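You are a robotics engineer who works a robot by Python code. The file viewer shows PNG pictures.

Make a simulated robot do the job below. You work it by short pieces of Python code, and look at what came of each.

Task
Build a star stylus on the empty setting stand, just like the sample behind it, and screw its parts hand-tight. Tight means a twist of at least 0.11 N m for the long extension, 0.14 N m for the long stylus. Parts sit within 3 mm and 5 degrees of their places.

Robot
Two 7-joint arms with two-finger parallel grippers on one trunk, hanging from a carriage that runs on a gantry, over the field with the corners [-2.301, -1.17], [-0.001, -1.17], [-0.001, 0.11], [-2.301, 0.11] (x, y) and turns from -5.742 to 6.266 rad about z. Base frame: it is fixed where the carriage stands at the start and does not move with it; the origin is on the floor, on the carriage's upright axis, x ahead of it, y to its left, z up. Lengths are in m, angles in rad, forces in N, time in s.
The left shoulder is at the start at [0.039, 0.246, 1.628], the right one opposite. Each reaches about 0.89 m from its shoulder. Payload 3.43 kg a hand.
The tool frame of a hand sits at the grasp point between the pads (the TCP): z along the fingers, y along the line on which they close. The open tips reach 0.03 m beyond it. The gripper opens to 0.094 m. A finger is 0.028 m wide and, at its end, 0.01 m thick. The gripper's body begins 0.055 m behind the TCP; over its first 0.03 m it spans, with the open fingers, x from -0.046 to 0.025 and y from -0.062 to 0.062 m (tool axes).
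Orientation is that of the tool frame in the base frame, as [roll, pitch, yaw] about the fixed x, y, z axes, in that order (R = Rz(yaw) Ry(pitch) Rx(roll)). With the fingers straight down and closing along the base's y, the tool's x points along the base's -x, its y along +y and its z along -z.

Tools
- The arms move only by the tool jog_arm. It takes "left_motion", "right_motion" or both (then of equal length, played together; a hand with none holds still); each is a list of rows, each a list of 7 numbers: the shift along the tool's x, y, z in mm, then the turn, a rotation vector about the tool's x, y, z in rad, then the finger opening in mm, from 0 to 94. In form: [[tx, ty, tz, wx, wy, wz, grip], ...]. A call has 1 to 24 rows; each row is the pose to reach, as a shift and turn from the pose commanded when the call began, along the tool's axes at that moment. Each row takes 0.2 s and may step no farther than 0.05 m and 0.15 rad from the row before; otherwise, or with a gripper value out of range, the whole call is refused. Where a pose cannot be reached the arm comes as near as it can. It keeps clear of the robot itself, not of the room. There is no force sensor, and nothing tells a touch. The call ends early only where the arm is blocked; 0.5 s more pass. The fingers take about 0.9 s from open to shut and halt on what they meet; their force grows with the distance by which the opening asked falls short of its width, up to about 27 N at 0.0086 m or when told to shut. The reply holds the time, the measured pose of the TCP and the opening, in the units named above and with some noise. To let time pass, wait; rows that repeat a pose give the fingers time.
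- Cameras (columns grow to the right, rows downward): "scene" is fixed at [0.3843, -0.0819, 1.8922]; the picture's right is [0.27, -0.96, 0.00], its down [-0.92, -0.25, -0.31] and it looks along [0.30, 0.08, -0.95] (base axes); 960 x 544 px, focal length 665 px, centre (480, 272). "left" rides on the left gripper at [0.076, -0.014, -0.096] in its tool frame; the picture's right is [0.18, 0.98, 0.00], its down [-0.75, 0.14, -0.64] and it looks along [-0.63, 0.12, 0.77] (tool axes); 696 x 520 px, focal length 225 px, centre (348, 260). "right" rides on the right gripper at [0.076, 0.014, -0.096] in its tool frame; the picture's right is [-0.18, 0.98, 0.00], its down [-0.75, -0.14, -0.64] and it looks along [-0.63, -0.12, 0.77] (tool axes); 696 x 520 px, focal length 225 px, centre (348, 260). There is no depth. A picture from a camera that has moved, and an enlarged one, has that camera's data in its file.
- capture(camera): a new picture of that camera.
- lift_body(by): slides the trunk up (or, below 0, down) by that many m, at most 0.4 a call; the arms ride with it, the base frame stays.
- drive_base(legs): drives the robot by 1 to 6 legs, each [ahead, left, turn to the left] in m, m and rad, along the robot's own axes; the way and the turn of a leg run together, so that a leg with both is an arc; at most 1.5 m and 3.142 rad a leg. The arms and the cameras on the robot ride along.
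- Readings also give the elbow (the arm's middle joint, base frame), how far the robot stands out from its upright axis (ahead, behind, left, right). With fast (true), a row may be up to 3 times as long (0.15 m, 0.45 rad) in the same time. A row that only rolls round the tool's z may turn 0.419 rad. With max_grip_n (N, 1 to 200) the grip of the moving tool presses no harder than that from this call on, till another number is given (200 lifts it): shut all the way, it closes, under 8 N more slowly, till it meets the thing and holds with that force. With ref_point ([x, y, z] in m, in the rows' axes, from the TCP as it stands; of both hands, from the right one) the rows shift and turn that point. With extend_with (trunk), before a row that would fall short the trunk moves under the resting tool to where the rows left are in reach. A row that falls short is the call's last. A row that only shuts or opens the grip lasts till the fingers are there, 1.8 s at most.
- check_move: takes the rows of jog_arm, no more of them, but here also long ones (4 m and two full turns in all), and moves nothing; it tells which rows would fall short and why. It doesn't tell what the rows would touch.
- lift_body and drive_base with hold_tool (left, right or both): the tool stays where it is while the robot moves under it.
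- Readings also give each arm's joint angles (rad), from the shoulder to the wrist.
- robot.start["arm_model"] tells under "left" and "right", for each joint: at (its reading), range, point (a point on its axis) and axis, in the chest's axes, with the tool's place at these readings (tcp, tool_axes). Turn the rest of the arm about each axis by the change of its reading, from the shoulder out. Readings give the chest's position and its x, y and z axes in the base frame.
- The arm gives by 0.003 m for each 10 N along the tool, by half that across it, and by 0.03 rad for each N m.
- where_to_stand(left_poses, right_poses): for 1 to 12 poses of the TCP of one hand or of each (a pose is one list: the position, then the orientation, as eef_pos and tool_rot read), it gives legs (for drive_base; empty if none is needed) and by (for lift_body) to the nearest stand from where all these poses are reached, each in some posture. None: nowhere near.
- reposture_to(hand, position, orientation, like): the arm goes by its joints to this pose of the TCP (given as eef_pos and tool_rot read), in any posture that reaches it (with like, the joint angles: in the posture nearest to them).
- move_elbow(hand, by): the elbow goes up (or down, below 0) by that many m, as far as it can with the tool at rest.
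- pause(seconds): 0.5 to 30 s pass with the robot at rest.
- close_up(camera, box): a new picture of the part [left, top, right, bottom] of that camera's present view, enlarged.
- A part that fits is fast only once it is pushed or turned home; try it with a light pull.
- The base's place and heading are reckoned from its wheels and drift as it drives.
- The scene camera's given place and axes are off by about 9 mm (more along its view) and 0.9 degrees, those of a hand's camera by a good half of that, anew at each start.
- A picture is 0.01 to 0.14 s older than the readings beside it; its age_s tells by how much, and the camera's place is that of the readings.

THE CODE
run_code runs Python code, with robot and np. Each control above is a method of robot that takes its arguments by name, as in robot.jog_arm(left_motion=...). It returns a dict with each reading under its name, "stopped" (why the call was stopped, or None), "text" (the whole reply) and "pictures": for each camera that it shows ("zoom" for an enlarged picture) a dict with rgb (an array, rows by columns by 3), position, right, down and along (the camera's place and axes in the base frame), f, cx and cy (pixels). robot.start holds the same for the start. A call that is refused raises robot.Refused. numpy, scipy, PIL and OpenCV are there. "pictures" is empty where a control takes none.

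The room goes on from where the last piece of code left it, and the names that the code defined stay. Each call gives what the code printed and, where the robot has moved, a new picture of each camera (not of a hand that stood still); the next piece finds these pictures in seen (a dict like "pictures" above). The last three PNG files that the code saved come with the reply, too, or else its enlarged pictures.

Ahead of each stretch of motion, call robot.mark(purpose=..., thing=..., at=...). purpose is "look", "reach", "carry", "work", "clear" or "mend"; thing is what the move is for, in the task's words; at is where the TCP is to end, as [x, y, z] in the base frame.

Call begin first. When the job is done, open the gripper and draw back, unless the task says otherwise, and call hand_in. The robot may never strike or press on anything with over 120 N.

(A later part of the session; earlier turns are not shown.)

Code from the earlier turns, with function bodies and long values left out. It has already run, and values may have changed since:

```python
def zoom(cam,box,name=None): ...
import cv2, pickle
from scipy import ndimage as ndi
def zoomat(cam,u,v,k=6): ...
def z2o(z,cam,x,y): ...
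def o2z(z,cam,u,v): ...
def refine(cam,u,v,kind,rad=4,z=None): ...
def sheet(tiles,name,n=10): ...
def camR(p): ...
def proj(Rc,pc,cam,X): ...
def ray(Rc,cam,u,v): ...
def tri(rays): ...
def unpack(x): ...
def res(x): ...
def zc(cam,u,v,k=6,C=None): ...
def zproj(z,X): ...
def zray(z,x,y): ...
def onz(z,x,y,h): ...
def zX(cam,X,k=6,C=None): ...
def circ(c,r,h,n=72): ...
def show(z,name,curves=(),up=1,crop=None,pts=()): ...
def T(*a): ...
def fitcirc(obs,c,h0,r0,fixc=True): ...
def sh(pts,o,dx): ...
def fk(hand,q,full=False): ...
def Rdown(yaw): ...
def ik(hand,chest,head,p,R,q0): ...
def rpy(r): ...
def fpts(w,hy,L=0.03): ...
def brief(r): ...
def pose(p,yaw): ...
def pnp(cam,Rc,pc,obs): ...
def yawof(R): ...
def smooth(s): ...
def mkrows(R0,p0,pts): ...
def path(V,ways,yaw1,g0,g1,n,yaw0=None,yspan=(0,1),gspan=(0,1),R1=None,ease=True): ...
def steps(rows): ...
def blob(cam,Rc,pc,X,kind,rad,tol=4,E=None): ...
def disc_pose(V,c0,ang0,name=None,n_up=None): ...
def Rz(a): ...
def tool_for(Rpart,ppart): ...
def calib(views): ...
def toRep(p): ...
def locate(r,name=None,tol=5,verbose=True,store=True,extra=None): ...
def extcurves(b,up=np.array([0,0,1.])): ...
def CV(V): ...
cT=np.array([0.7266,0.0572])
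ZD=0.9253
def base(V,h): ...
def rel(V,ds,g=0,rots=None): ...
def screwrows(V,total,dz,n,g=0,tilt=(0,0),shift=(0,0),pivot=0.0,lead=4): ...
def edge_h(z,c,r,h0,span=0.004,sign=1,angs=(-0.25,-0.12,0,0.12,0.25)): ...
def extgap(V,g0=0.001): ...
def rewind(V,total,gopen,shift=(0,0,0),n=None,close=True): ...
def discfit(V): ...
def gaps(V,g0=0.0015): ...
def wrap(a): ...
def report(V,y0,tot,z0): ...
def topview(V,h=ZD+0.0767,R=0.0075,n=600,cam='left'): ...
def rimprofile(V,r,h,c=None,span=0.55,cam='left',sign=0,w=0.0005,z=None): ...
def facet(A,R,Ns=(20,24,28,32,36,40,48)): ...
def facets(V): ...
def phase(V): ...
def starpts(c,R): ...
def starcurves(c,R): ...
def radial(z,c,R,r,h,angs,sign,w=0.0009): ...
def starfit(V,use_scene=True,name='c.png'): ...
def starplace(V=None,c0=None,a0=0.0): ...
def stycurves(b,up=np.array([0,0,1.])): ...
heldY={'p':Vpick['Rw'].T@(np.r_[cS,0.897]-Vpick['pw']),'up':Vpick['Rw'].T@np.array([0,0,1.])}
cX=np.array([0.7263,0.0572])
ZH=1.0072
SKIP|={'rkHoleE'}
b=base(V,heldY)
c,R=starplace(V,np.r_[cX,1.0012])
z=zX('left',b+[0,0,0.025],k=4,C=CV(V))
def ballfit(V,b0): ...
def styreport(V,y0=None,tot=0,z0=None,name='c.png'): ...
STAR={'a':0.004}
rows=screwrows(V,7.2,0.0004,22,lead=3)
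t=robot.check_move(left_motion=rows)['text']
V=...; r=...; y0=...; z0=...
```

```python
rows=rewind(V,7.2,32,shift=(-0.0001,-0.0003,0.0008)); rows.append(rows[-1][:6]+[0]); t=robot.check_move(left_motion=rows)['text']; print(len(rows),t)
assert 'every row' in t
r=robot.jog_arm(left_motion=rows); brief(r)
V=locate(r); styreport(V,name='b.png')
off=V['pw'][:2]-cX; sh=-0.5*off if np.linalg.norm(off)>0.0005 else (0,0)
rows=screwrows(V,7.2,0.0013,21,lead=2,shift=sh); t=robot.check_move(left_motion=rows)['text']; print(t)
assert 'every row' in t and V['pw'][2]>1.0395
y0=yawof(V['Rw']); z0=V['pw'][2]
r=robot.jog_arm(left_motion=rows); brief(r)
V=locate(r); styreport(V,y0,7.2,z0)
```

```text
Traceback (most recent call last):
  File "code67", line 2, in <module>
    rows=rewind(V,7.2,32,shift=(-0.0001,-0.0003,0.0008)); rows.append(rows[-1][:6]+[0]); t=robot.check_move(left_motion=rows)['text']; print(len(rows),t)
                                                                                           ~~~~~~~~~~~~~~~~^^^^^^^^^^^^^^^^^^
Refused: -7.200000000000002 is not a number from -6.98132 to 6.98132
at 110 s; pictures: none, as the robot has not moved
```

```python
def wr(rows): return [q[:5]+[q[5]+2*np.pi if q[5]<-2*np.pi else q[5]]+[q[6]] for q in rows]
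rows=wr(rewind(V,7.2,32,shift=(-0.0001,-0.0003,0.0008))); rows.append(rows[-1][:6]+[0]); t=robot.check_move(left_motion=rows)['text']; print(len(rows),t)
assert 'every row' in t
r=robot.jog_arm(left_motion=rows); brief(r)
V=locate(r); styreport(V,name='b.png')
off=V['pw'][:2]-cX; sh=-0.5*off if np.linalg.norm(off)>0.0005 else (0,0)
rows=screwrows(V,7.2,0.0013,21,lead=2,shift=sh); t=robot.check_move(left_motion=rows)['text']; print(t)
assert 'every row' in t and V['pw'][2]>1.0395
y0=yawof(V['Rw']); z0=V['pw'][2]
r=robot.jog_arm(left_motion=rows); brief(r)
V=locate(r); styreport(V,y0,7.2,z0)
```

```text
21 every row is in reach
stopped None t 116.0 pos [0.7252, 0.0604, 1.0398] rot [3.139, 0.0, -0.195] grip 0.0165 
 q [0.349, 0.243, 0.574, 1.164, 0.48, -1.588, 2.684] chest [-0.0006, 0.0002, 1.5512] base [-0.0015, -0.0032, -0.836]
resid {'rkBoltL': [-0.06, -0.02], 'shortBall': [0.03, 0.0], 'stBoltL': [0.11, -0.01], 'stBoltR': [-0.07, 0.02], 'twoA': [0.04, 0.04], 'twoB': [-0.06, -0.03]}
tcp in W [0.726  0.0569 1.0405] yaw 2.9468 tilt [-0.0038 -0.0002] vs reading [-0.0033  0.0006  0.0022 -0.001  -0.0007 -0.0002] sd [0.0004 0.0012 0.0002 0.0002 0.0001 0.0001]
star [('l', 0), ('l', 1), ('l', 3), ('s', 3)] res 0.12368810097694904 centre [0.7262 0.0567 1.0016] angles deg [ 0.2003 -0.5942  0.33  ]
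ball above hub top minus 60.4: 1.9 side [-0.01 -0.13] tcp off [-0.2   0.14 33.3 ]
every row is in reach
stopped None t 120.7 pos [0.7255, 0.06, 1.0382] rot [3.138, 0.001, -1.108] grip 0.0165 
 q [0.482, 0.855, -0.283, 0.855, -1.335, -0.653, -2.363] chest [-0.0007, 0.0002, 1.551] base [-0.0015, -0.0032, -0.836]
resid {'rkBoltL': [-0.02, 0.02], 'smBoltL': [-0.02, -0.02], 'stBoltR': [0.02, 0.01], 'twoA': [0.08, -0.01]}
tcp in W [0.7265 0.0572 1.0395] yaw 2.0314 tilt [0.001  0.0016] vs reading [-0.0003 -0.0008 -0.0001 -0.0008 -0.0001  0.0004] sd [0.0009 0.001  0.0003 0.0002 0.0002 0.0002]
star [('l', 0), ('l', 2), ('l', 3), ('s', 1), ('s', 2), ('s', 3)] res 0.23856906349925566 centre [0.7263 0.0569 1.0014] angles deg [0.0084 0.2605 0.1889]
ball above hub top minus 60.4: 1.06 side [0.2  0.12] tcp off [ 0.2   0.22 32.25]
sank 1.05 lag 0.0015
at 121 s; pictures: scene, b.png, c.png
```

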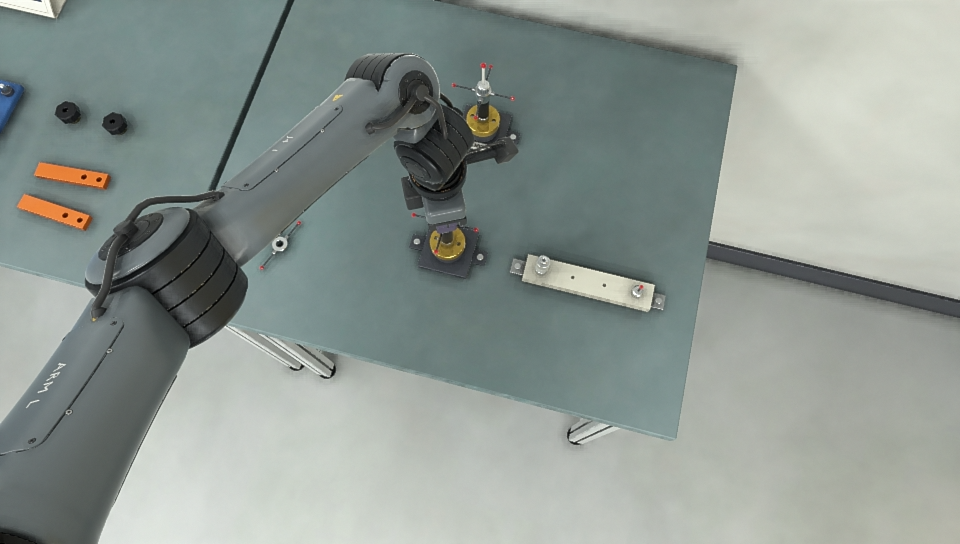

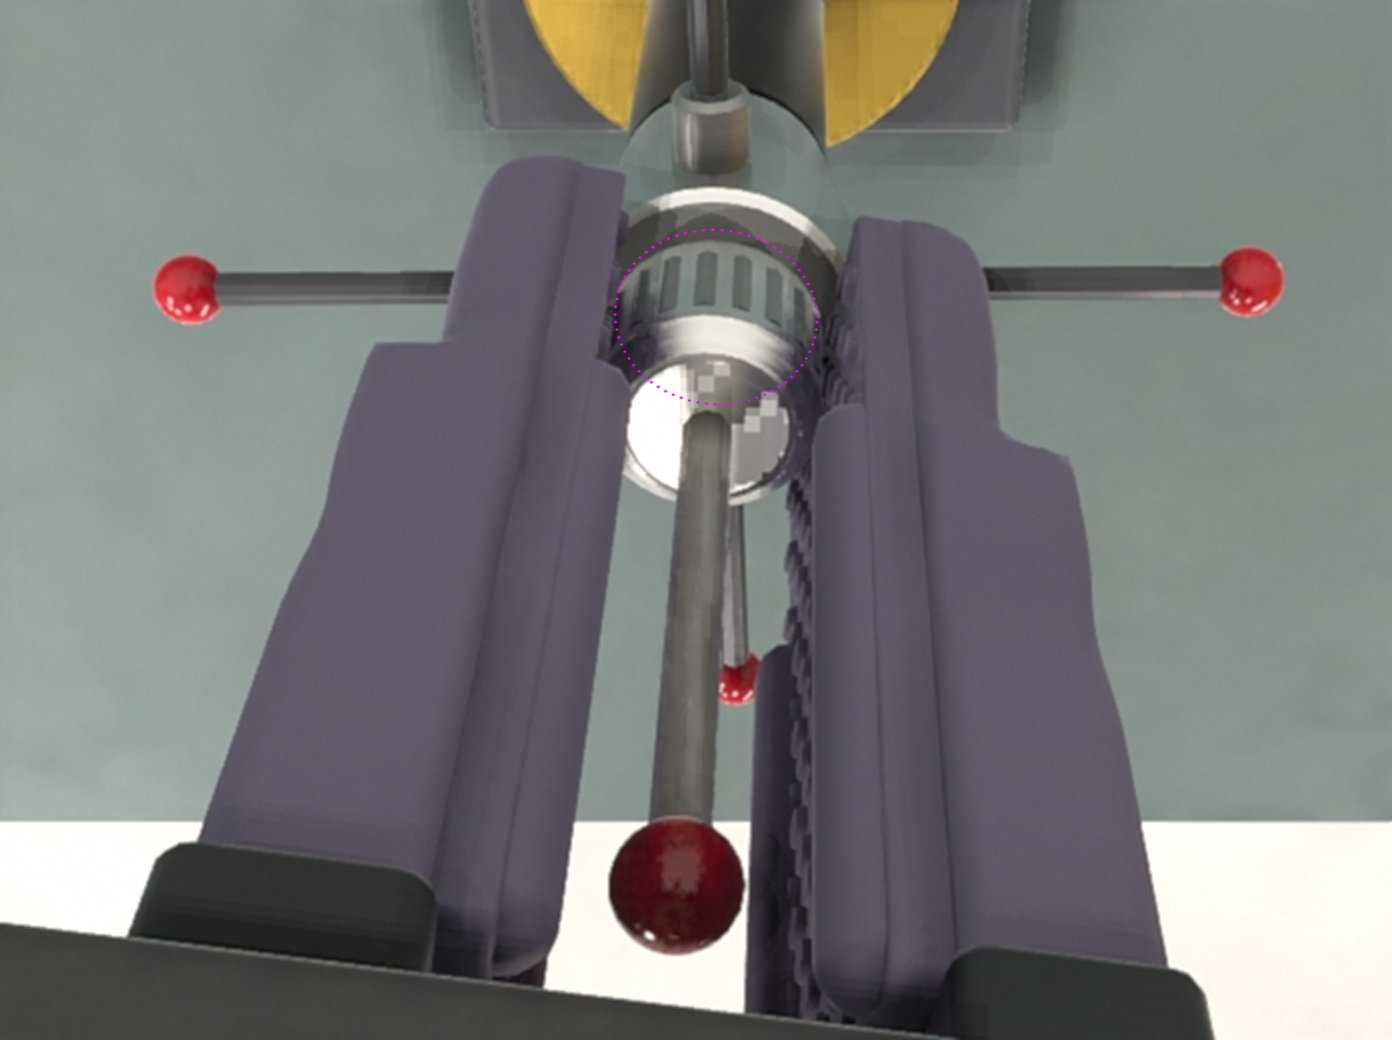

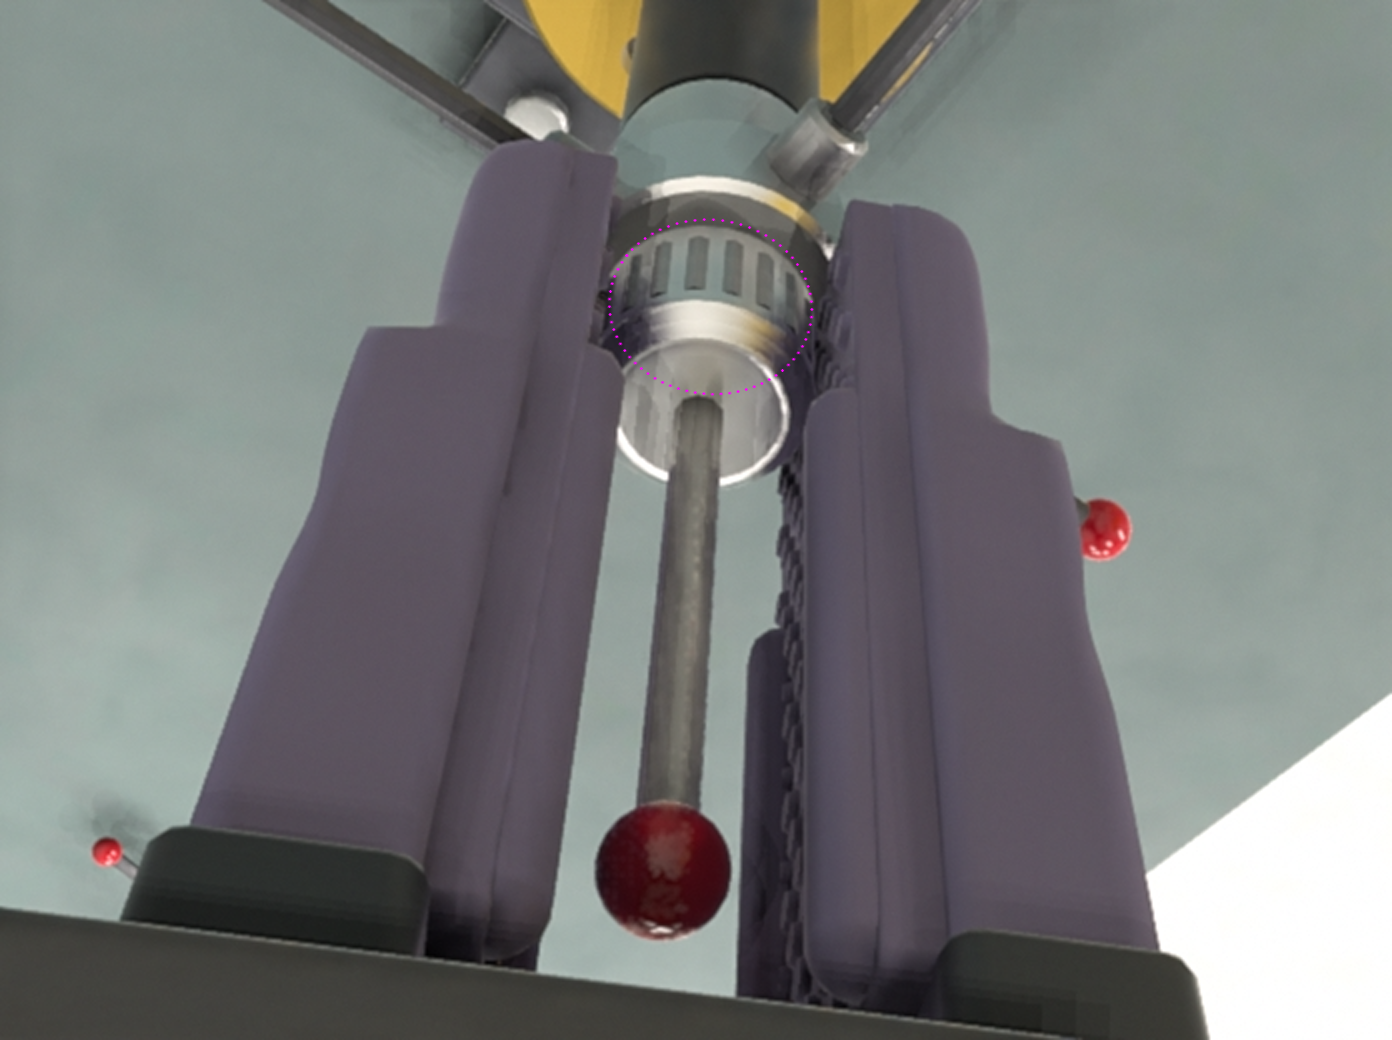

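```python
def ribphase(V):
    """angle of the knurl's ribs in the hand's frame (20 ribs), from the near side of the body"""
    c=V['pw']+V['Rw']@np.array([0.0003,0.0001,1.0140-V['pw'][2]])*np.array([1,1,-1.]) if False else V['pw']+V['Rw']@np.array([0.0003,0.0001,V['pw'][2]-1.0140])
    z=zX('left',c,k=6,C=CV(V)); g=cv2.GaussianBlur(z['rgb'].astype(np.float32).mean(2),(0,0),0.8)
    a0=np.arctan2(*(z['p'][:2]-c[:2])[::-1]); A=np.arange(-0.66,0.66,0.004); prof=0
    for h in (-0.0015,0,0.0015):
        q=zproj(z,np.c_[c[0]+0.009*np.cos(a0+A),c[1]+0.009*np.sin(a0+A),np.full(len(A),c[2]+h)])-0.5
        prof=prof+ndi.map_coordinates(g,[q[:,1],q[:,0]],order=1)
    best=None
    for N in (18,20,24):
        M=np.c_[np.ones_like(A),A,A**2,np.cos(N*A),np.sin(N*A)]; co=np.linalg.lstsq(M,prof,rcond=None)[0]; amp=np.hypot(*co[-2:])
        if best is None or amp>best[0]: best=(amp,N,np.arctan2(co[-1],co[-2])/N)
    return best[1],round(float(np.degrees(best[2])),1),round(float(best[0]),1)
print('ribs',ribphase(V))
rows=wr(rewind(V,7.5,32,shift=(-0.0001,-0.0001,0.0012))); rows.append(rows[-1][:6]+[0]); t=robot.check_move(left_motion=rows)['text']; print(len(rows),t)
assert 'every row' in t
r=robot.jog_arm(left_motion=rows); brief(r)
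V=locate(r); styreport(V,name=None); print('ribs',ribphase(V))
off=V['pw'][:2]-cX; sh=-0.5*off if np.linalg.norm(off)>0.0005 else (0,0)
rows=screwrows(V,6.0,0.001,18,lead=2,shift=sh); t=robot.check_move(left_motion=rows)['text']; print(t)
assert 'every row' in t and V['pw'][2]>1.0390
y0=yawof(V['Rw']); z0=V['pw'][2]
r=robot.jog_arm(left_motion=rows); brief(r)
V=locate(r); styreport(V,y0,6.0,z0); print('ribs',ribphase(V))
```

```text
ribs (20, -0.8, 60.2)
22 every row is in reach
stopped None t 126.8 pos [0.724, 0.0598, 1.039] rot [-3.14, -0.004, 0.106] grip 0.0165 
 q [0.403, 0.244, 0.534, 1.096, 0.813, -1.557, 2.684] chest [-0.0006, 0.0002, 1.5517] base [-0.0015, -0.0032, -0.836]
resid {'rkBoltL': [0.02, -0.05], 'shortBall': [0.02, 0.04], 'stBoltL': [0.03, -0.01], 'stBoltR': [-0.08, -0.01], 'twoA': [0.01, 0.07], 'twoB': [-0.02, -0.04]}
tcp in W [0.7257 0.0567 1.0408] yaw -3.0362 tilt [ 0.0008 -0.005 ] vs reading [-0.0033  0.      0.0015 -0.0001 -0.0003  0.001 ] sd [0.0004 0.001  0.0002 0.0001 0.0001 0.0001]
star [('l', 0), ('l', 1), ('l', 3)] res 0.009553071273955993 centre [0.7263 0.0567 1.0015] angles deg [-0.11   -0.515   0.1083]
ball above hub top minus 60.4: 0.93 side [-0.03  0.16] tcp off [-0.6   0.07 33.65]
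ribs (20, 1.3, 61.5)
every row is in reach
stopped None t 130.9 pos [0.7241, 0.0598, 1.0392] rot [-3.139, 0.001, 0.39] grip 0.0165 
 q [0.408, 0.705, 0.14, 0.841, -1.367, -0.997, -1.061] chest [-0.0006, 0.0003, 1.551] base [-0.0015, -0.0032, -0.836]
resid {'rkBoltL': [0.06, -0.09], 'shortBall': [-0.0, 0.04], 'stBoltL': [-0.0, 0.03], 'stBoltR': [-0.06, 0.01], 'twoB': [0.01, -0.01]}
tcp in W [0.7261 0.0564 1.0399] yaw -2.7539 tilt [0.0004 0.0003] vs reading [-0.0037 -0.0003 -0.0002  0.0003 -0.0006 -0.0001] sd [0.0005 0.0012 0.0003 0.0002 0.0001 0.0001]
star [('l', 0), ('l', 1), ('l', 3), ('s', 2), ('s', 3)] res 0.21762530673032643 centre [0.7264 0.0565 1.0014] angles deg [-0.0371  0.1365  0.007 ]
ball above hub top minus 60.4: -0.02 side [ 0.01 -0.03] tcp off [-0.28 -0.08 32.74]
sank 0.91 lag -0.0008
ribs (20, 2.2, 60.2)
at 131 s; pictures: scene, left, c.png
```

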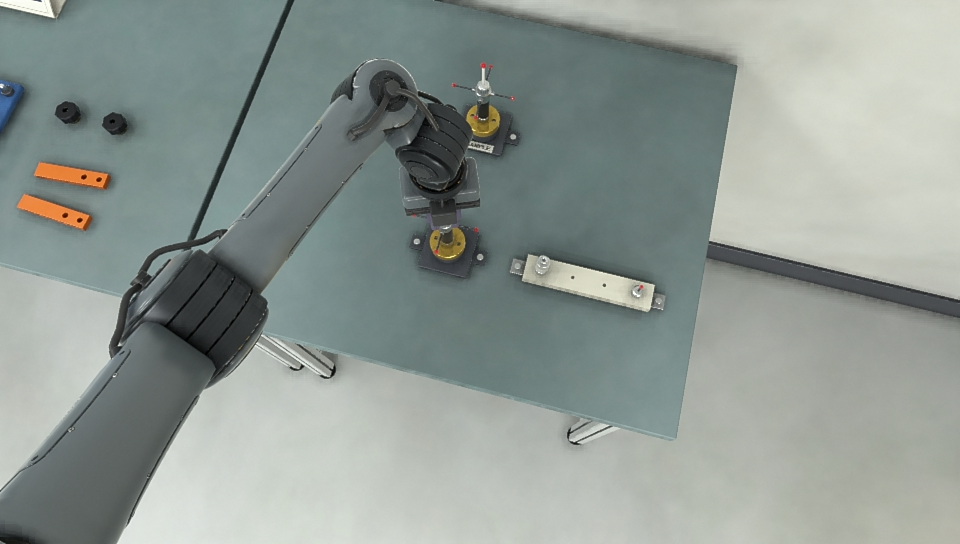

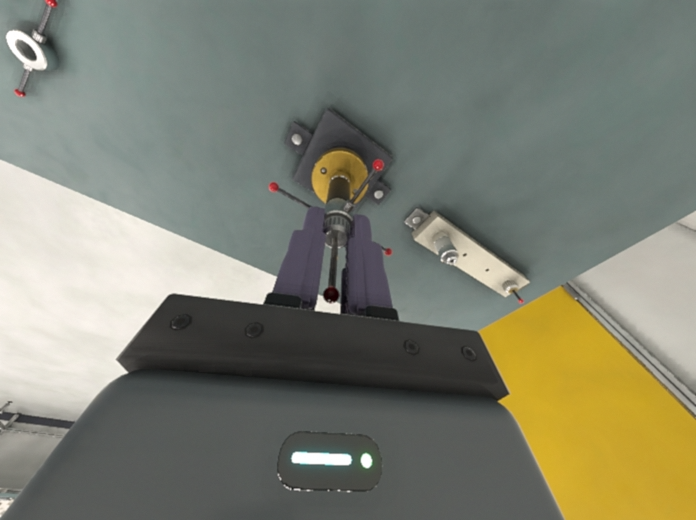

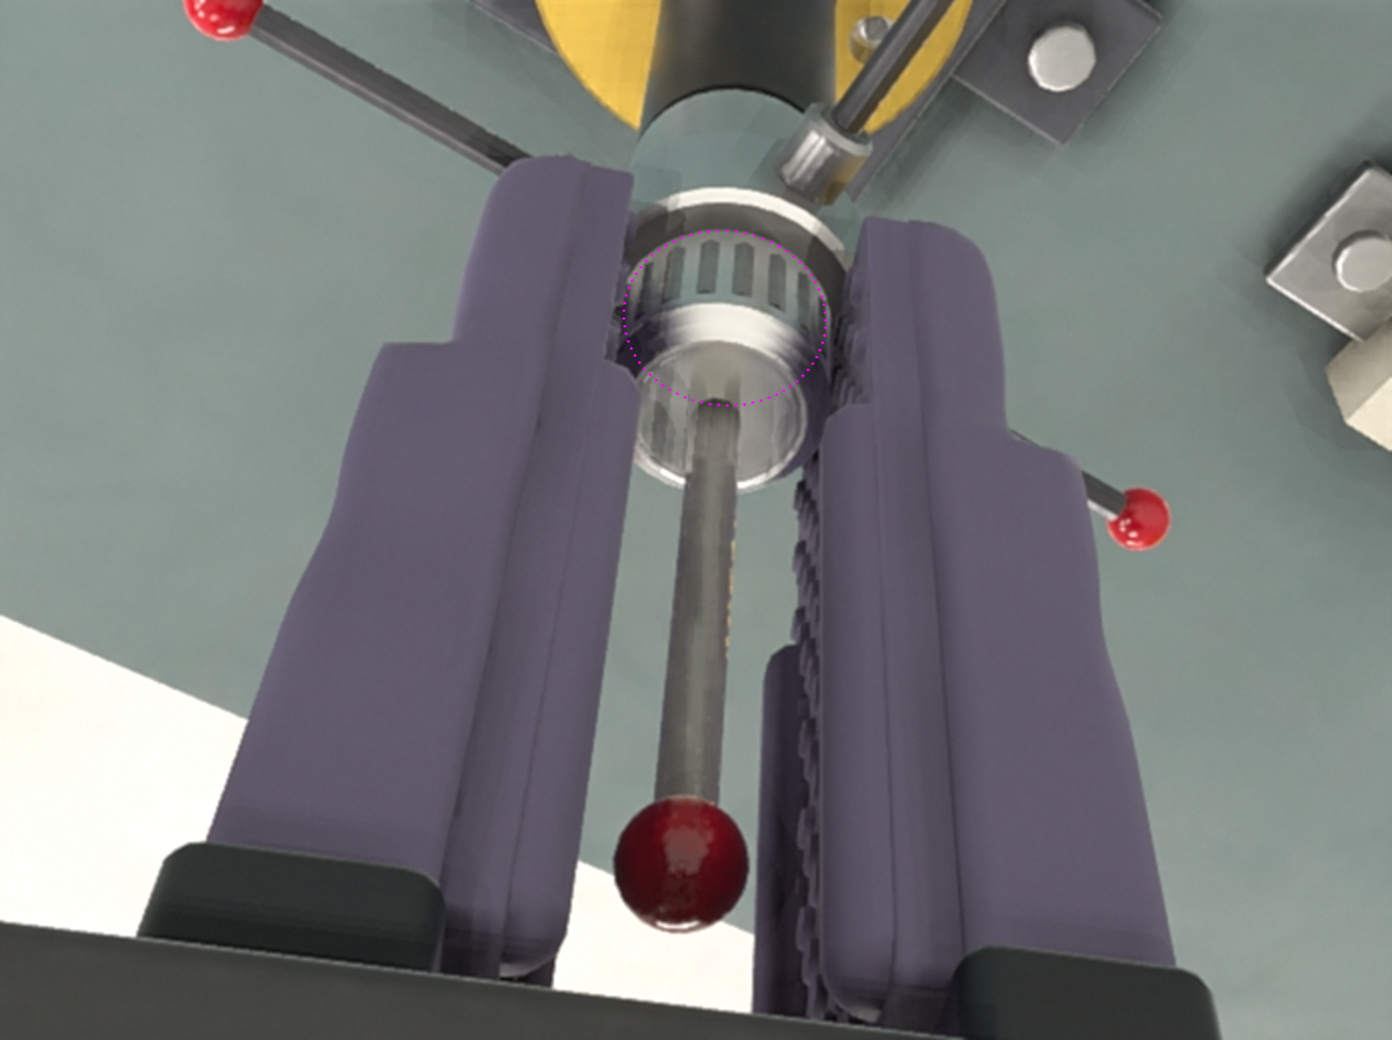

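```python
ph0=ribphase(V)[1]
for k in range(4):
    y0=yawof(V['Rw']); z0=V['pw'][2]
    r=robot.jog_arm(left_motion=[[0,0,0.05,0,0,0.12,0],[0,0,0.05,0,0,0.31,0],[0,0,0.05,0,0,0.45,0]],max_grip_n=27); print(r['stopped'],r['left_grip_width'],r['left_joint angles'])
    V=locate(r,verbose=False); styreport(V,y0,0.45,z0); p=ribphase(V); print('ribs',p)
    d=(p[1]-ph0+9)%18-9; ph0=p[1]
    if abs(d)>1.8 or abs(np.degrees(STAR['a']))>1.5 or r['stopped']: print('stop',d); break
```

```text
None 0.0165 [0.419, 0.738, 0.054, 0.841, -1.367, -0.923, -1.461]
star [('l', 0), ('l', 1), ('l', 3), ('s', 1), ('s', 2), ('s', 3)] res 0.15701691331318557 centre [0.7263 0.0566 1.0017] angles deg [ 0.1076 -0.3355 -0.0027]
ball above hub top minus 60.4: 0.07 side [-0.    0.02] tcp off [-0.58  0.1  32.78]
sank -0.04 lag 0.0049
ribs (20, 2.4, 59.8)
None 0.0165 [0.436, 0.785, -0.07, 0.845, -1.36, -0.817, -1.85]
star [('l', 0), ('l', 1), ('l', 3), ('s', 2), ('s', 3)] res 0.17844710779542083 centre [0.7262 0.0566 1.0015] angles deg [ 0.1101 -0.0758 -0.027 ]
ball above hub top minus 60.4: 0.08 side [0.03 0.07] tcp off [-0.45  0.4  32.55]
sank 0.22 lag -0.0001
ribs (20, 2.4, 55.7)
None 0.0165 [0.459, 0.827, -0.192, 0.853, -1.347, -0.719, -2.25]
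star [('l', 0), ('l', 3), ('s', 2), ('s', 3)] res 0.15960172483096358 centre [0.7258 0.0565 1.0019] angles deg [0.3572 1.5496 0.3263]
ball above hub top minus 60.4: -0.53 side [-0.09 -0.08] tcp off [-0.32  0.49 32.37]
sank 0.18 lag -0.0039
ribs (20, 2.6, 55.9)
None 0.0165 [0.475, 0.852, -0.264, 0.857, -1.337, -0.665, -2.665]
star [('l', 0), ('l', 2), ('l', 3), ('s', 1), ('s', 2), ('s', 3)] res 0.11091046957957928 centre [0.7262 0.0568 1.0015] angles deg [-0.1226  0.0072  0.0223]
ball above hub top minus 60.4: 0.14 side [-0.01 -0.  ] tcp off [-0.05  0.75 32.53]
sank -0.15 lag 0.0058
ribs (20, 2.2, 59.0)
at 135 s; pictures: scene, left, c.png
```

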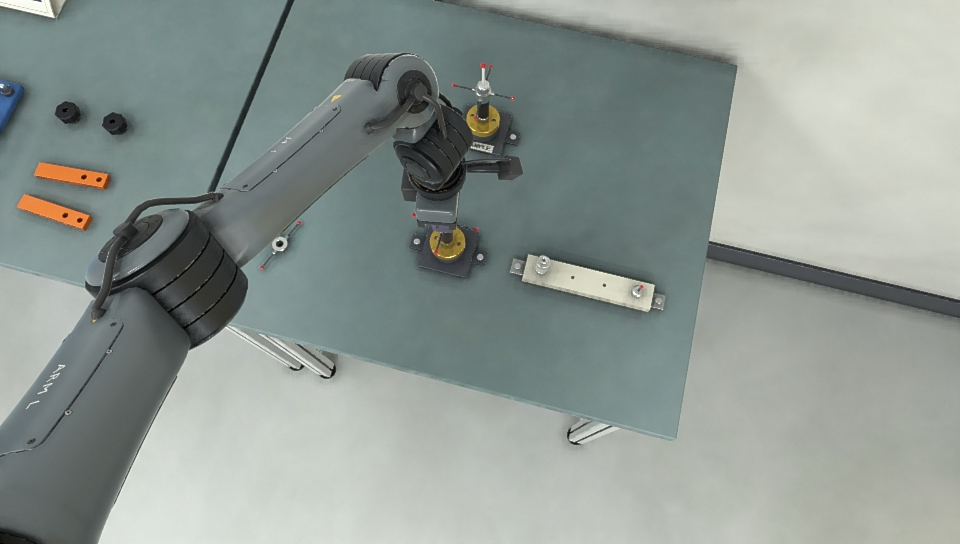

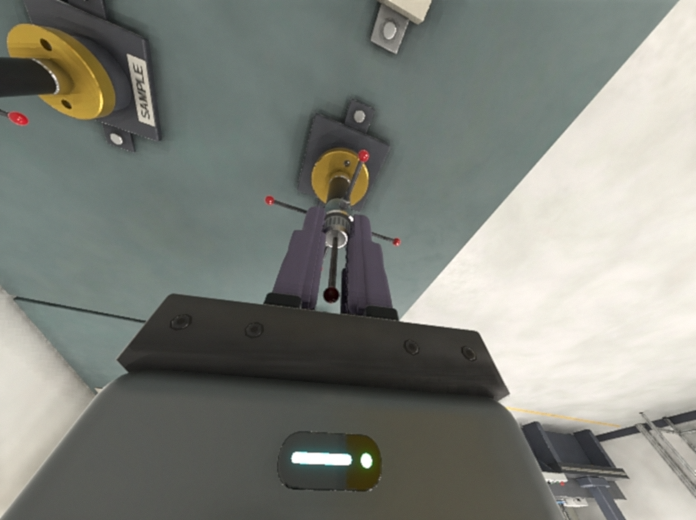

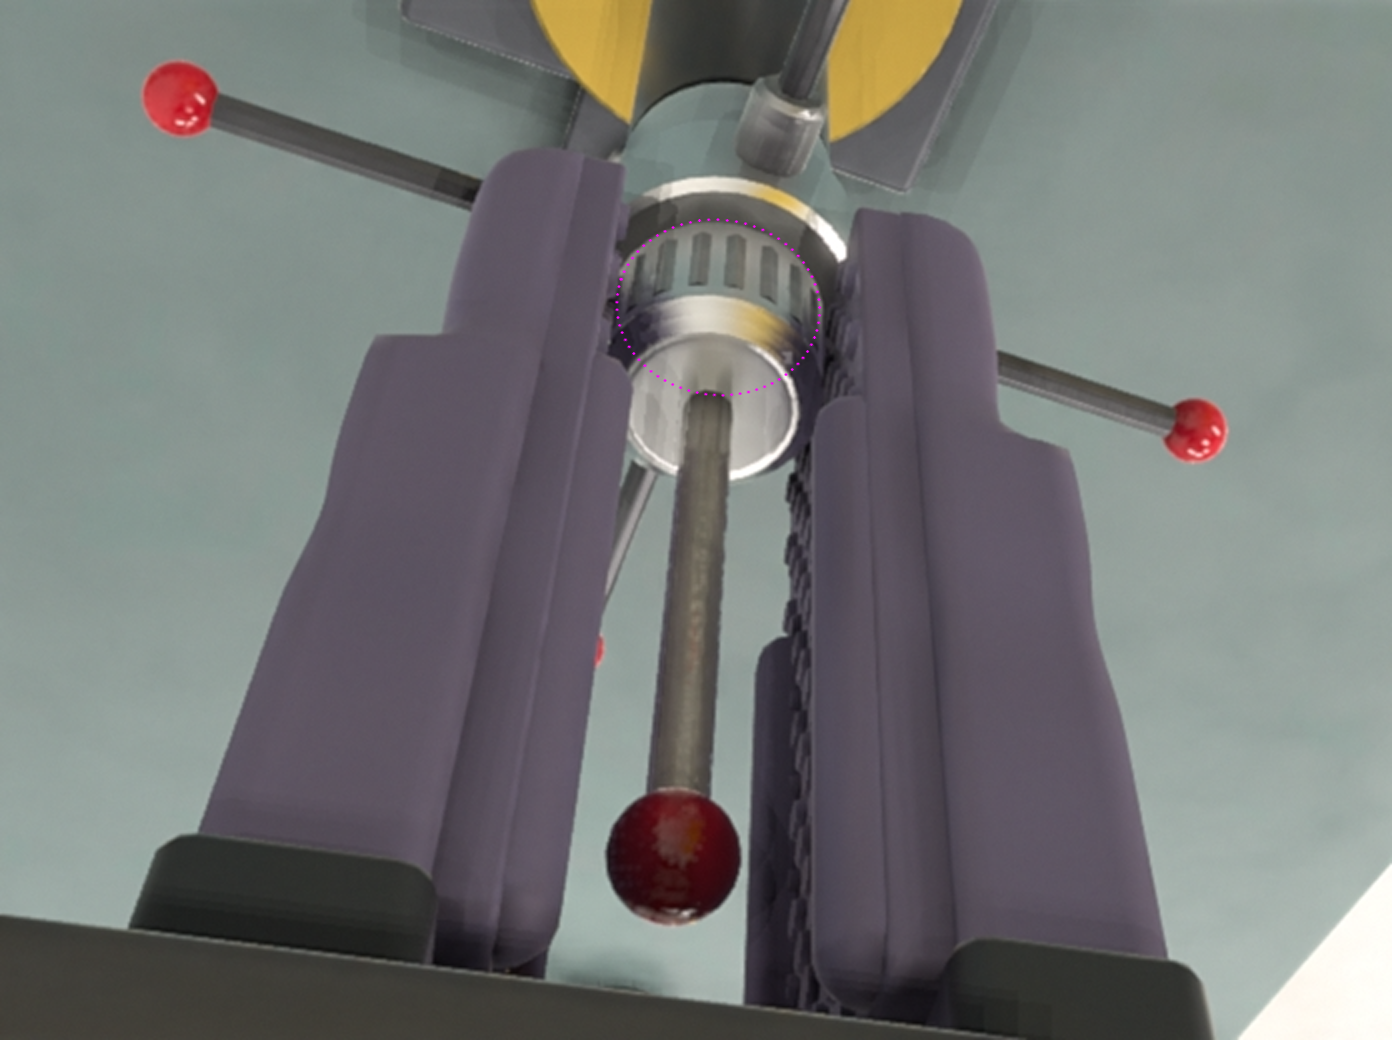

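```python
rows=wr(rewind(V,4.3,32,shift=(0.0001,-0.0002,0.0004))); rows.append(rows[-1][:6]+[0]); t=robot.check_move(left_motion=rows)['text']; print(len(rows),t)
assert 'every row' in t
r=robot.jog_arm(left_motion=rows,max_grip_n=27); brief(r)
V=locate(r); styreport(V,name=None); ph0=ribphase(V)[1]; print('ribs',ph0)
tot=0
for ang in (1.1,0.45,0.45,0.45,0.45):
    y0=yawof(V['Rw']); z0=V['pw'][2]
    rows=[[0,0,0.4,0,0,a,0] for a in (0.12,0.38,0.66,0.93,1.1)] if ang>1 else [[0,0,0.05,0,0,a,0] for a in (0.12,0.31,0.45)]
    r=robot.jog_arm(left_motion=rows); print(r['stopped'],r['left_grip_width'],r['left_joint angles']); tot+=ang
    V=locate(r,verbose=False); styreport(V,y0,ang,z0); p=ribphase(V); print('ribs',p,'total',tot)
    d=(p[1]-ph0+9)%18-9; ph0=p[1]
    if abs(d)>1.8 or abs(np.degrees(STAR['a']))>1.5 or r['stopped']: print('stop',d); break
```

```text
14 every row is in reach
stopped None t 138.9 pos [0.7237, 0.0601, 1.0389] rot [3.138, 0.006, 2.895] grip 0.0164 
 q [0.34, 0.354, 0.723, 1.072, -0.894, -1.539, 0.693] chest [-0.0007, 0.0002, 1.5511] base [-0.0015, -0.0032, -0.836]
resid {'rkBoltL': [0.02, -0.04], 'shortBall': [-0.01, 0.06], 'stBoltL': [-0.01, -0.01], 'stBoltR': [0.01, 0.0], 'twoA': [-0.0, 0.0], 'smBoltR': [-0.03, -0.02]}
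tcp in W [0.7263 0.0568 1.0397] yaw -0.247 tilt [ 0.0023 -0.0076] vs reading [-0.0017  0.0004  0.0016  0.0009 -0.0006 -0.0001] sd [0.0004 0.0008 0.0002 0.0001 0.0001 0.0001]
star [('l', 1), ('l', 2), ('l', 3), ('s', 1), ('s', 2), ('s', 3)] res 0.1633393887764214 centre [0.7262 0.0565 1.0017] angles deg [-0.0398  0.6224 -0.0262]
ball above hub top minus 60.4: 0.0 side [0.05 0.32] tcp off [ 0.08  0.25 32.48]
ribs 7.8
None 0.0164 [0.38, 0.525, 0.529, 0.895, -1.267, -1.34, 0.044]
star [('l', 0), ('l', 1), ('l', 2), ('s', 1), ('s', 2), ('s', 3)] res 0.21571291532245596 centre [0.7267 0.0562 1.002 ] angles deg [0.7819 0.138  0.1597]
ball above hub top minus 60.4: 0.05 side [0.48 0.16] tcp off [ 0.35  0.3  32.71]
sank -0.23 lag -0.0023
ribs (20, 8.2, 63.7) total 1.1
None 0.0164 [0.393, 0.599, 0.386, 0.853, -1.328, -1.216, -0.278]
star [('l', 0), ('l', 1), ('l', 2), ('s', 2), ('s', 3)] res 0.12323324254776935 centre [0.7266 0.056  1.0019] angles deg [1.0573 0.229  0.0199]
ball above hub top minus 60.4: -0.07 side [ 0.42 -0.06] tcp off [ 0.34  0.12 32.51]
sank 0.2 lag -0.0017
ribs (20, 8.4, 68.9) total 1.55
None 0.0164 [0.401, 0.66, 0.25, 0.838, -1.354, -1.089, -0.63]
star [('l', 0), ('l', 1), ('l', 2), ('s', 2), ('s', 3)] res 0.2371457627987752 centre [0.7264 0.0562 1.0015] angles deg [ 0.5136  0.2419 -0.1662]
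ball above hub top minus 60.4: -0.35 side [ 0.12 -0.08] tcp off [ 0.32  0.31 32.22]
sank 0.29 lag 0.0014
ribs (20, 8.3, 68.3) total 2.0
None 0.0164 [0.41, 0.7, 0.155, 0.838, -1.365, -1.007, -1.019]
star [('l', 0), ('l', 1), ('l', 3), ('s', 2), ('s', 3)] res 0.25026808077041096 centre [0.7264 0.0563 1.0014] angles deg [-0.0613 -0.0276 -0.1439]
ball above hub top minus 60.4: -0.48 side [-0.03  0.06] tcp off [ 0.33  0.34 32.21]
sank 0.01 lag -0.0009
ribs (20, 8.3, 70.9) total 2.45
None 0.0164 [0.426, 0.749, 0.028, 0.834, -1.367, -0.899, -1.398]
star [('l', 0), ('l', 1), ('l', 3), ('s', 1), ('s', 2), ('s', 3)] res 0.167265277896945 centre [0.7262 0.0565 1.0017] angles deg [ 0.0747 -0.3103 -0.4125]
ball above hub top minus 60.4: -0.36 side [-0.01  0.15] tcp off [ 0.16  0.24 32.21]
sank 0.0 lag 0.0046
ribs (20, 8.3, 72.3) total 2.9000000000000004
at 144 s; pictures: scene, left, c.png
```

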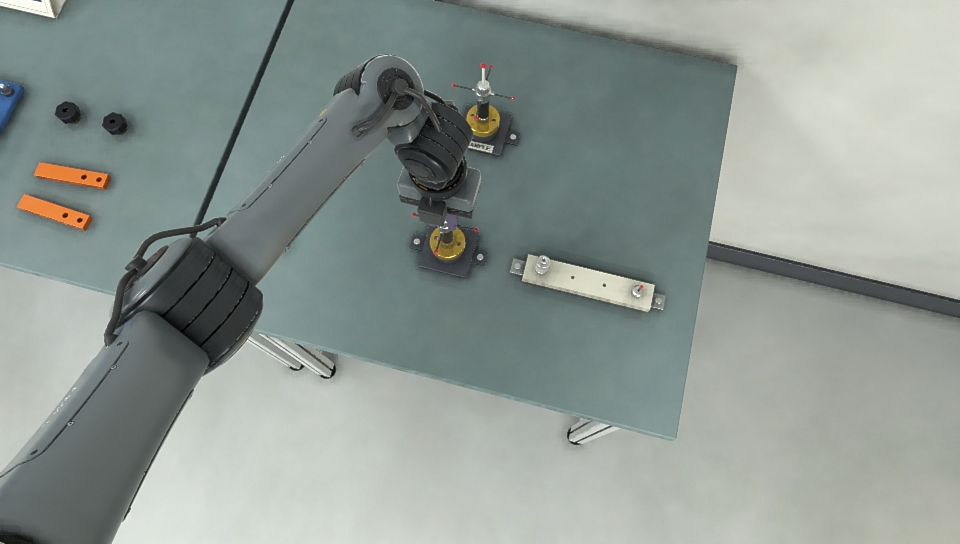

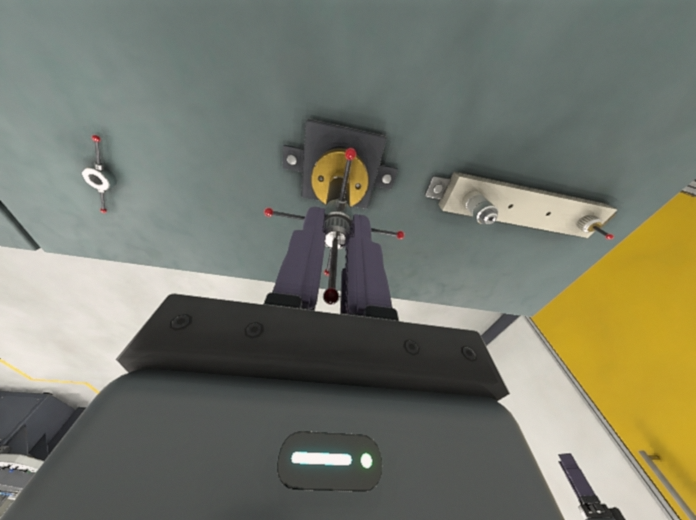

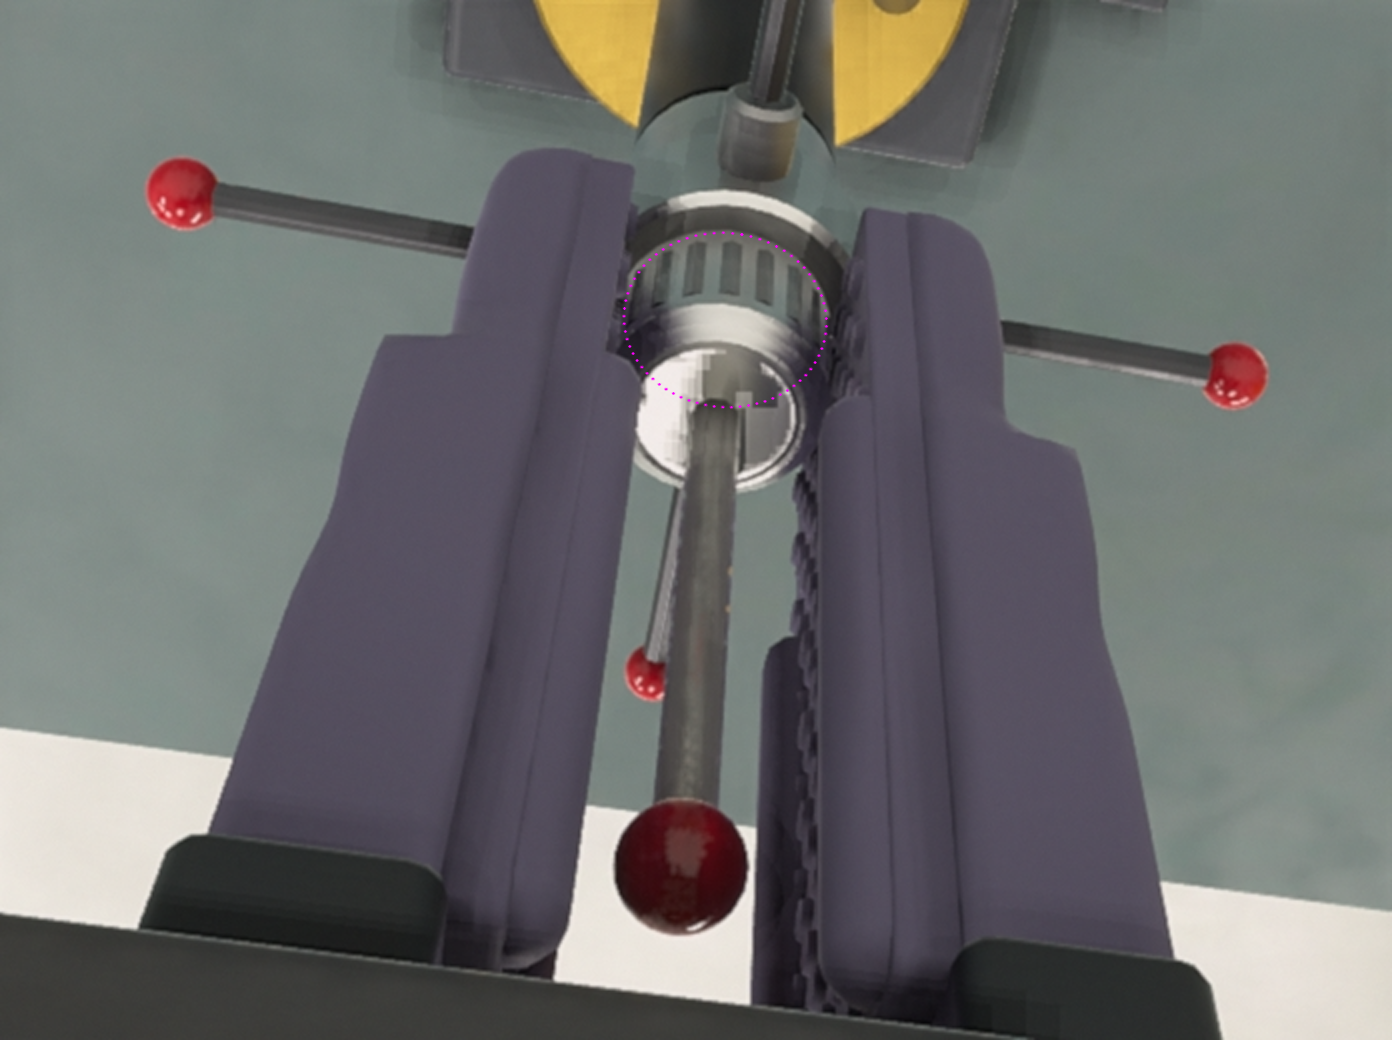

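```python
for ang in (0.42,0.16,0.16):
    y0=yawof(V['Rw']); z0=V['pw'][2]
    rows=[[0,0,0.1,0,0,a,0] for a in (0.12,0.29,0.42)] if ang>0.2 else [[0,0,0.05,0,0,a,0] for a in (0.08,0.16)]
    r=robot.jog_arm(left_motion=rows); print(r['stopped'],r['left_grip_width'],r['left_joint angles']); tot+=ang
    V=locate(r,verbose=False); styreport(V,y0,ang,z0); p=ribphase(V); print('ribs',p,'total',tot)
    d=(p[1]-ph0+9)%18-9; ph0=p[1]
    if abs(d)>1.8 or abs(np.degrees(STAR['a']))>2 or r['stopped']: print('stop',d); break
```

```text
None 0.0164 [0.438, 0.792, -0.087, 0.848, -1.354, -0.803, -1.761]
star [('l', 0), ('l', 1), ('l', 3), ('s', 2), ('s', 3)] res 0.11899566835512587 centre [0.7263 0.0565 1.0014] angles deg [ 0.2296 -0.292  -0.7627]
ball above hub top minus 60.4: -0.34 side [0.07 0.19] tcp off [ 0.34  0.1  31.99]
sank 0.22 lag -0.0015
ribs (20, -6.9, 67.4) total 3.3200000000000003
stop 2.799999999999999
at 145 s; pictures: scene, left, c.png
```

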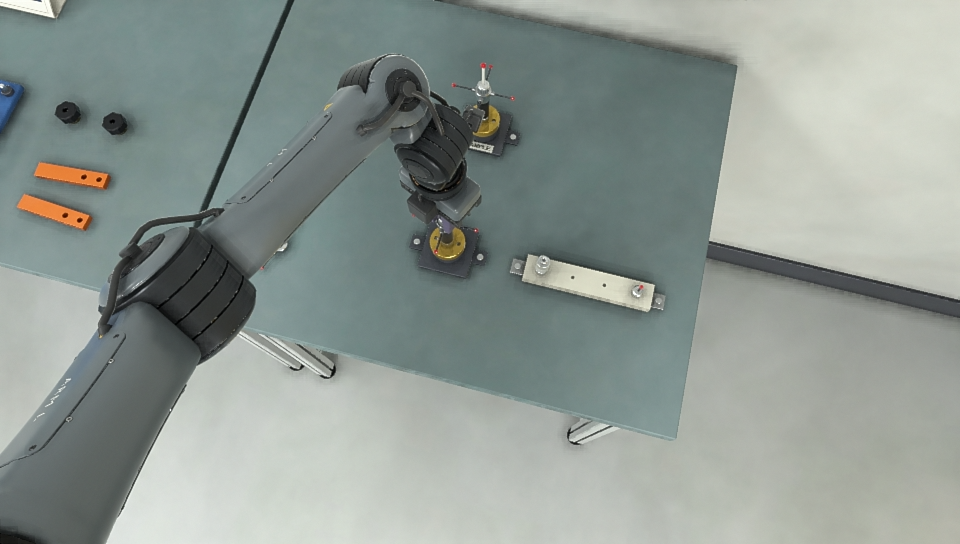

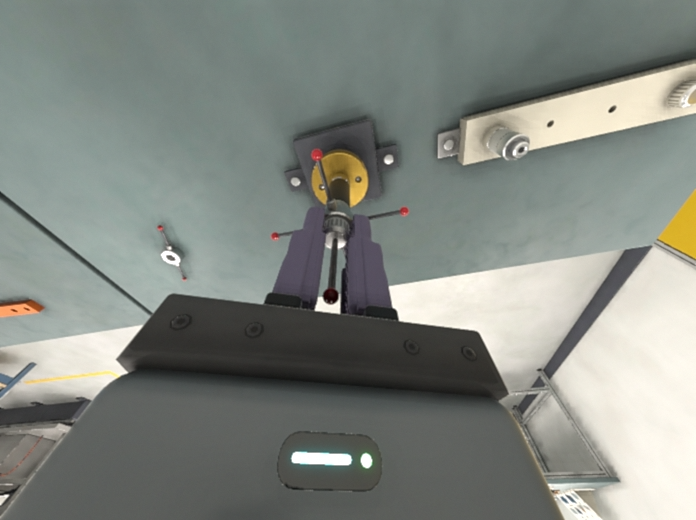

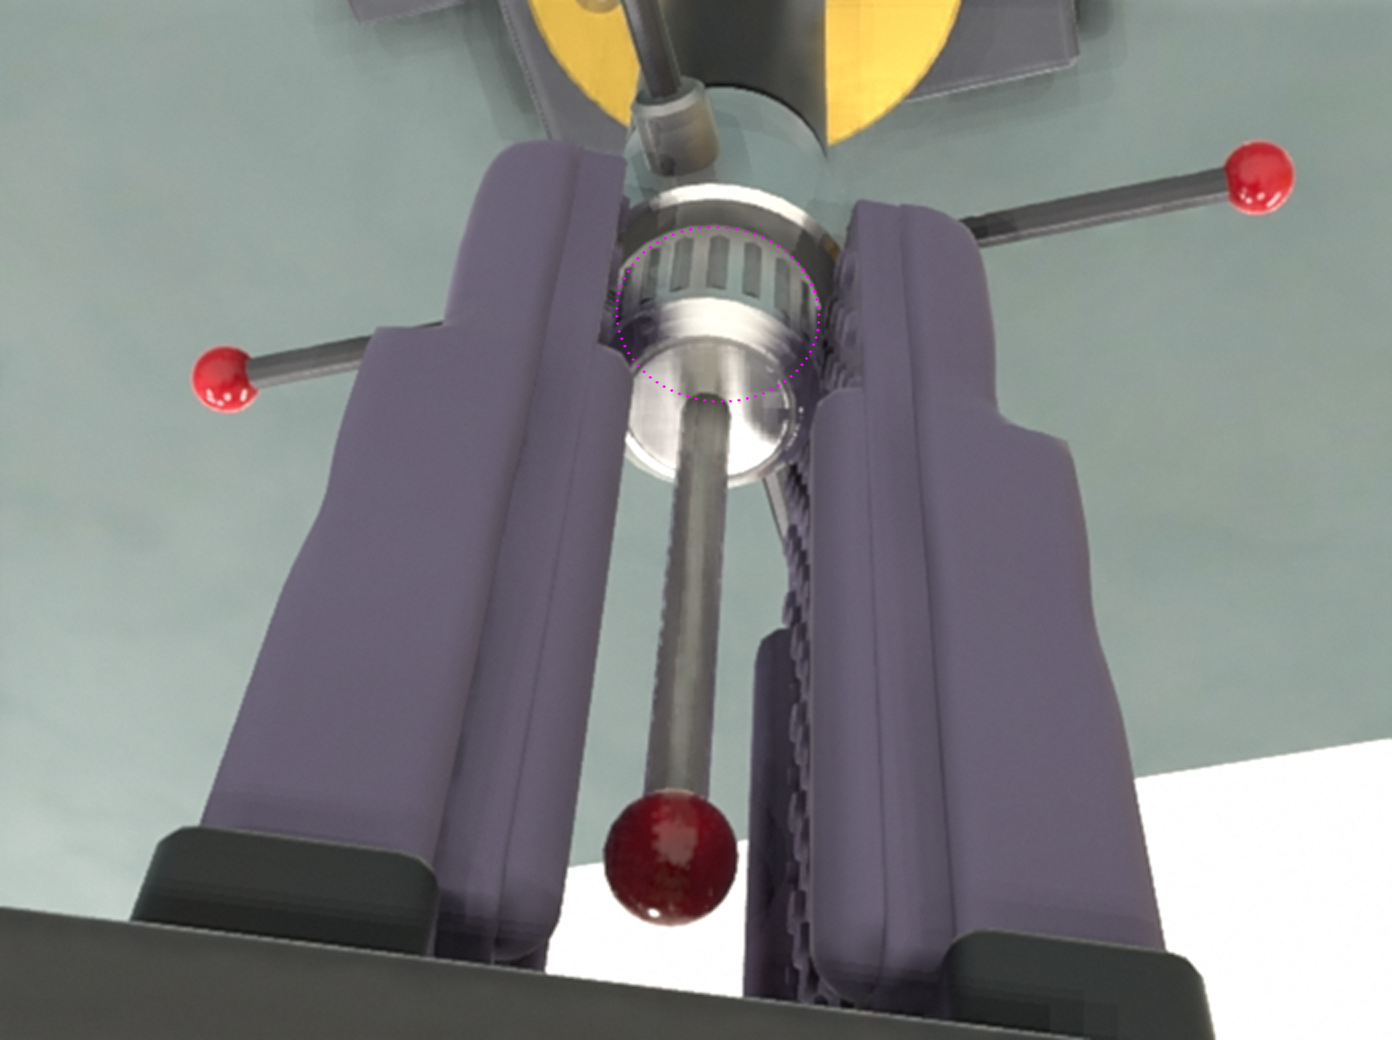

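```python
y0=yawof(V['Rw']); z0=V['pw'][2]; ang=0.2
r=robot.jog_arm(left_motion=[[0,0,0.05,0,0,a,0] for a in (0.1,0.2)]); print(r['stopped'],r['left_grip_width'],r['left_joint angles']); tot+=ang
V=locate(r,verbose=False); styreport(V,y0,ang,z0); p=ribphase(V); print('ribs',p,'slip deg',(p[1]-ph0)%18,'of',np.degrees(ang)); ph0=p[1]
zs=zX('scene',np.r_[cT,0.96]); show(zs,'a.png',[circ(cT,0.027,ZD-0.0007)],up=3,crop=(np.r_[cT,0.96],400,340))
```

```text
None 0.0164 [0.44, 0.794, -0.101, 0.845, -1.349, -0.792, -1.96]
star [('l', 0), ('l', 1), ('l', 3), ('s', 2), ('s', 3)] res 0.18164467569337717 centre [0.726  0.0565 1.0013] angles deg [ 0.0437  0.3054 -0.9066]
ball above hub top minus 60.4: -0.28 side [0. 0.] tcp off [ 0.3  -0.06 31.85]
sank 0.14 lag 0.0032
ribs (20, -5.6, 68.6) slip deg 1.3000000000000007 of 11.459155902616466
at 146 s; pictures: scene, left, c.png, a.png
```

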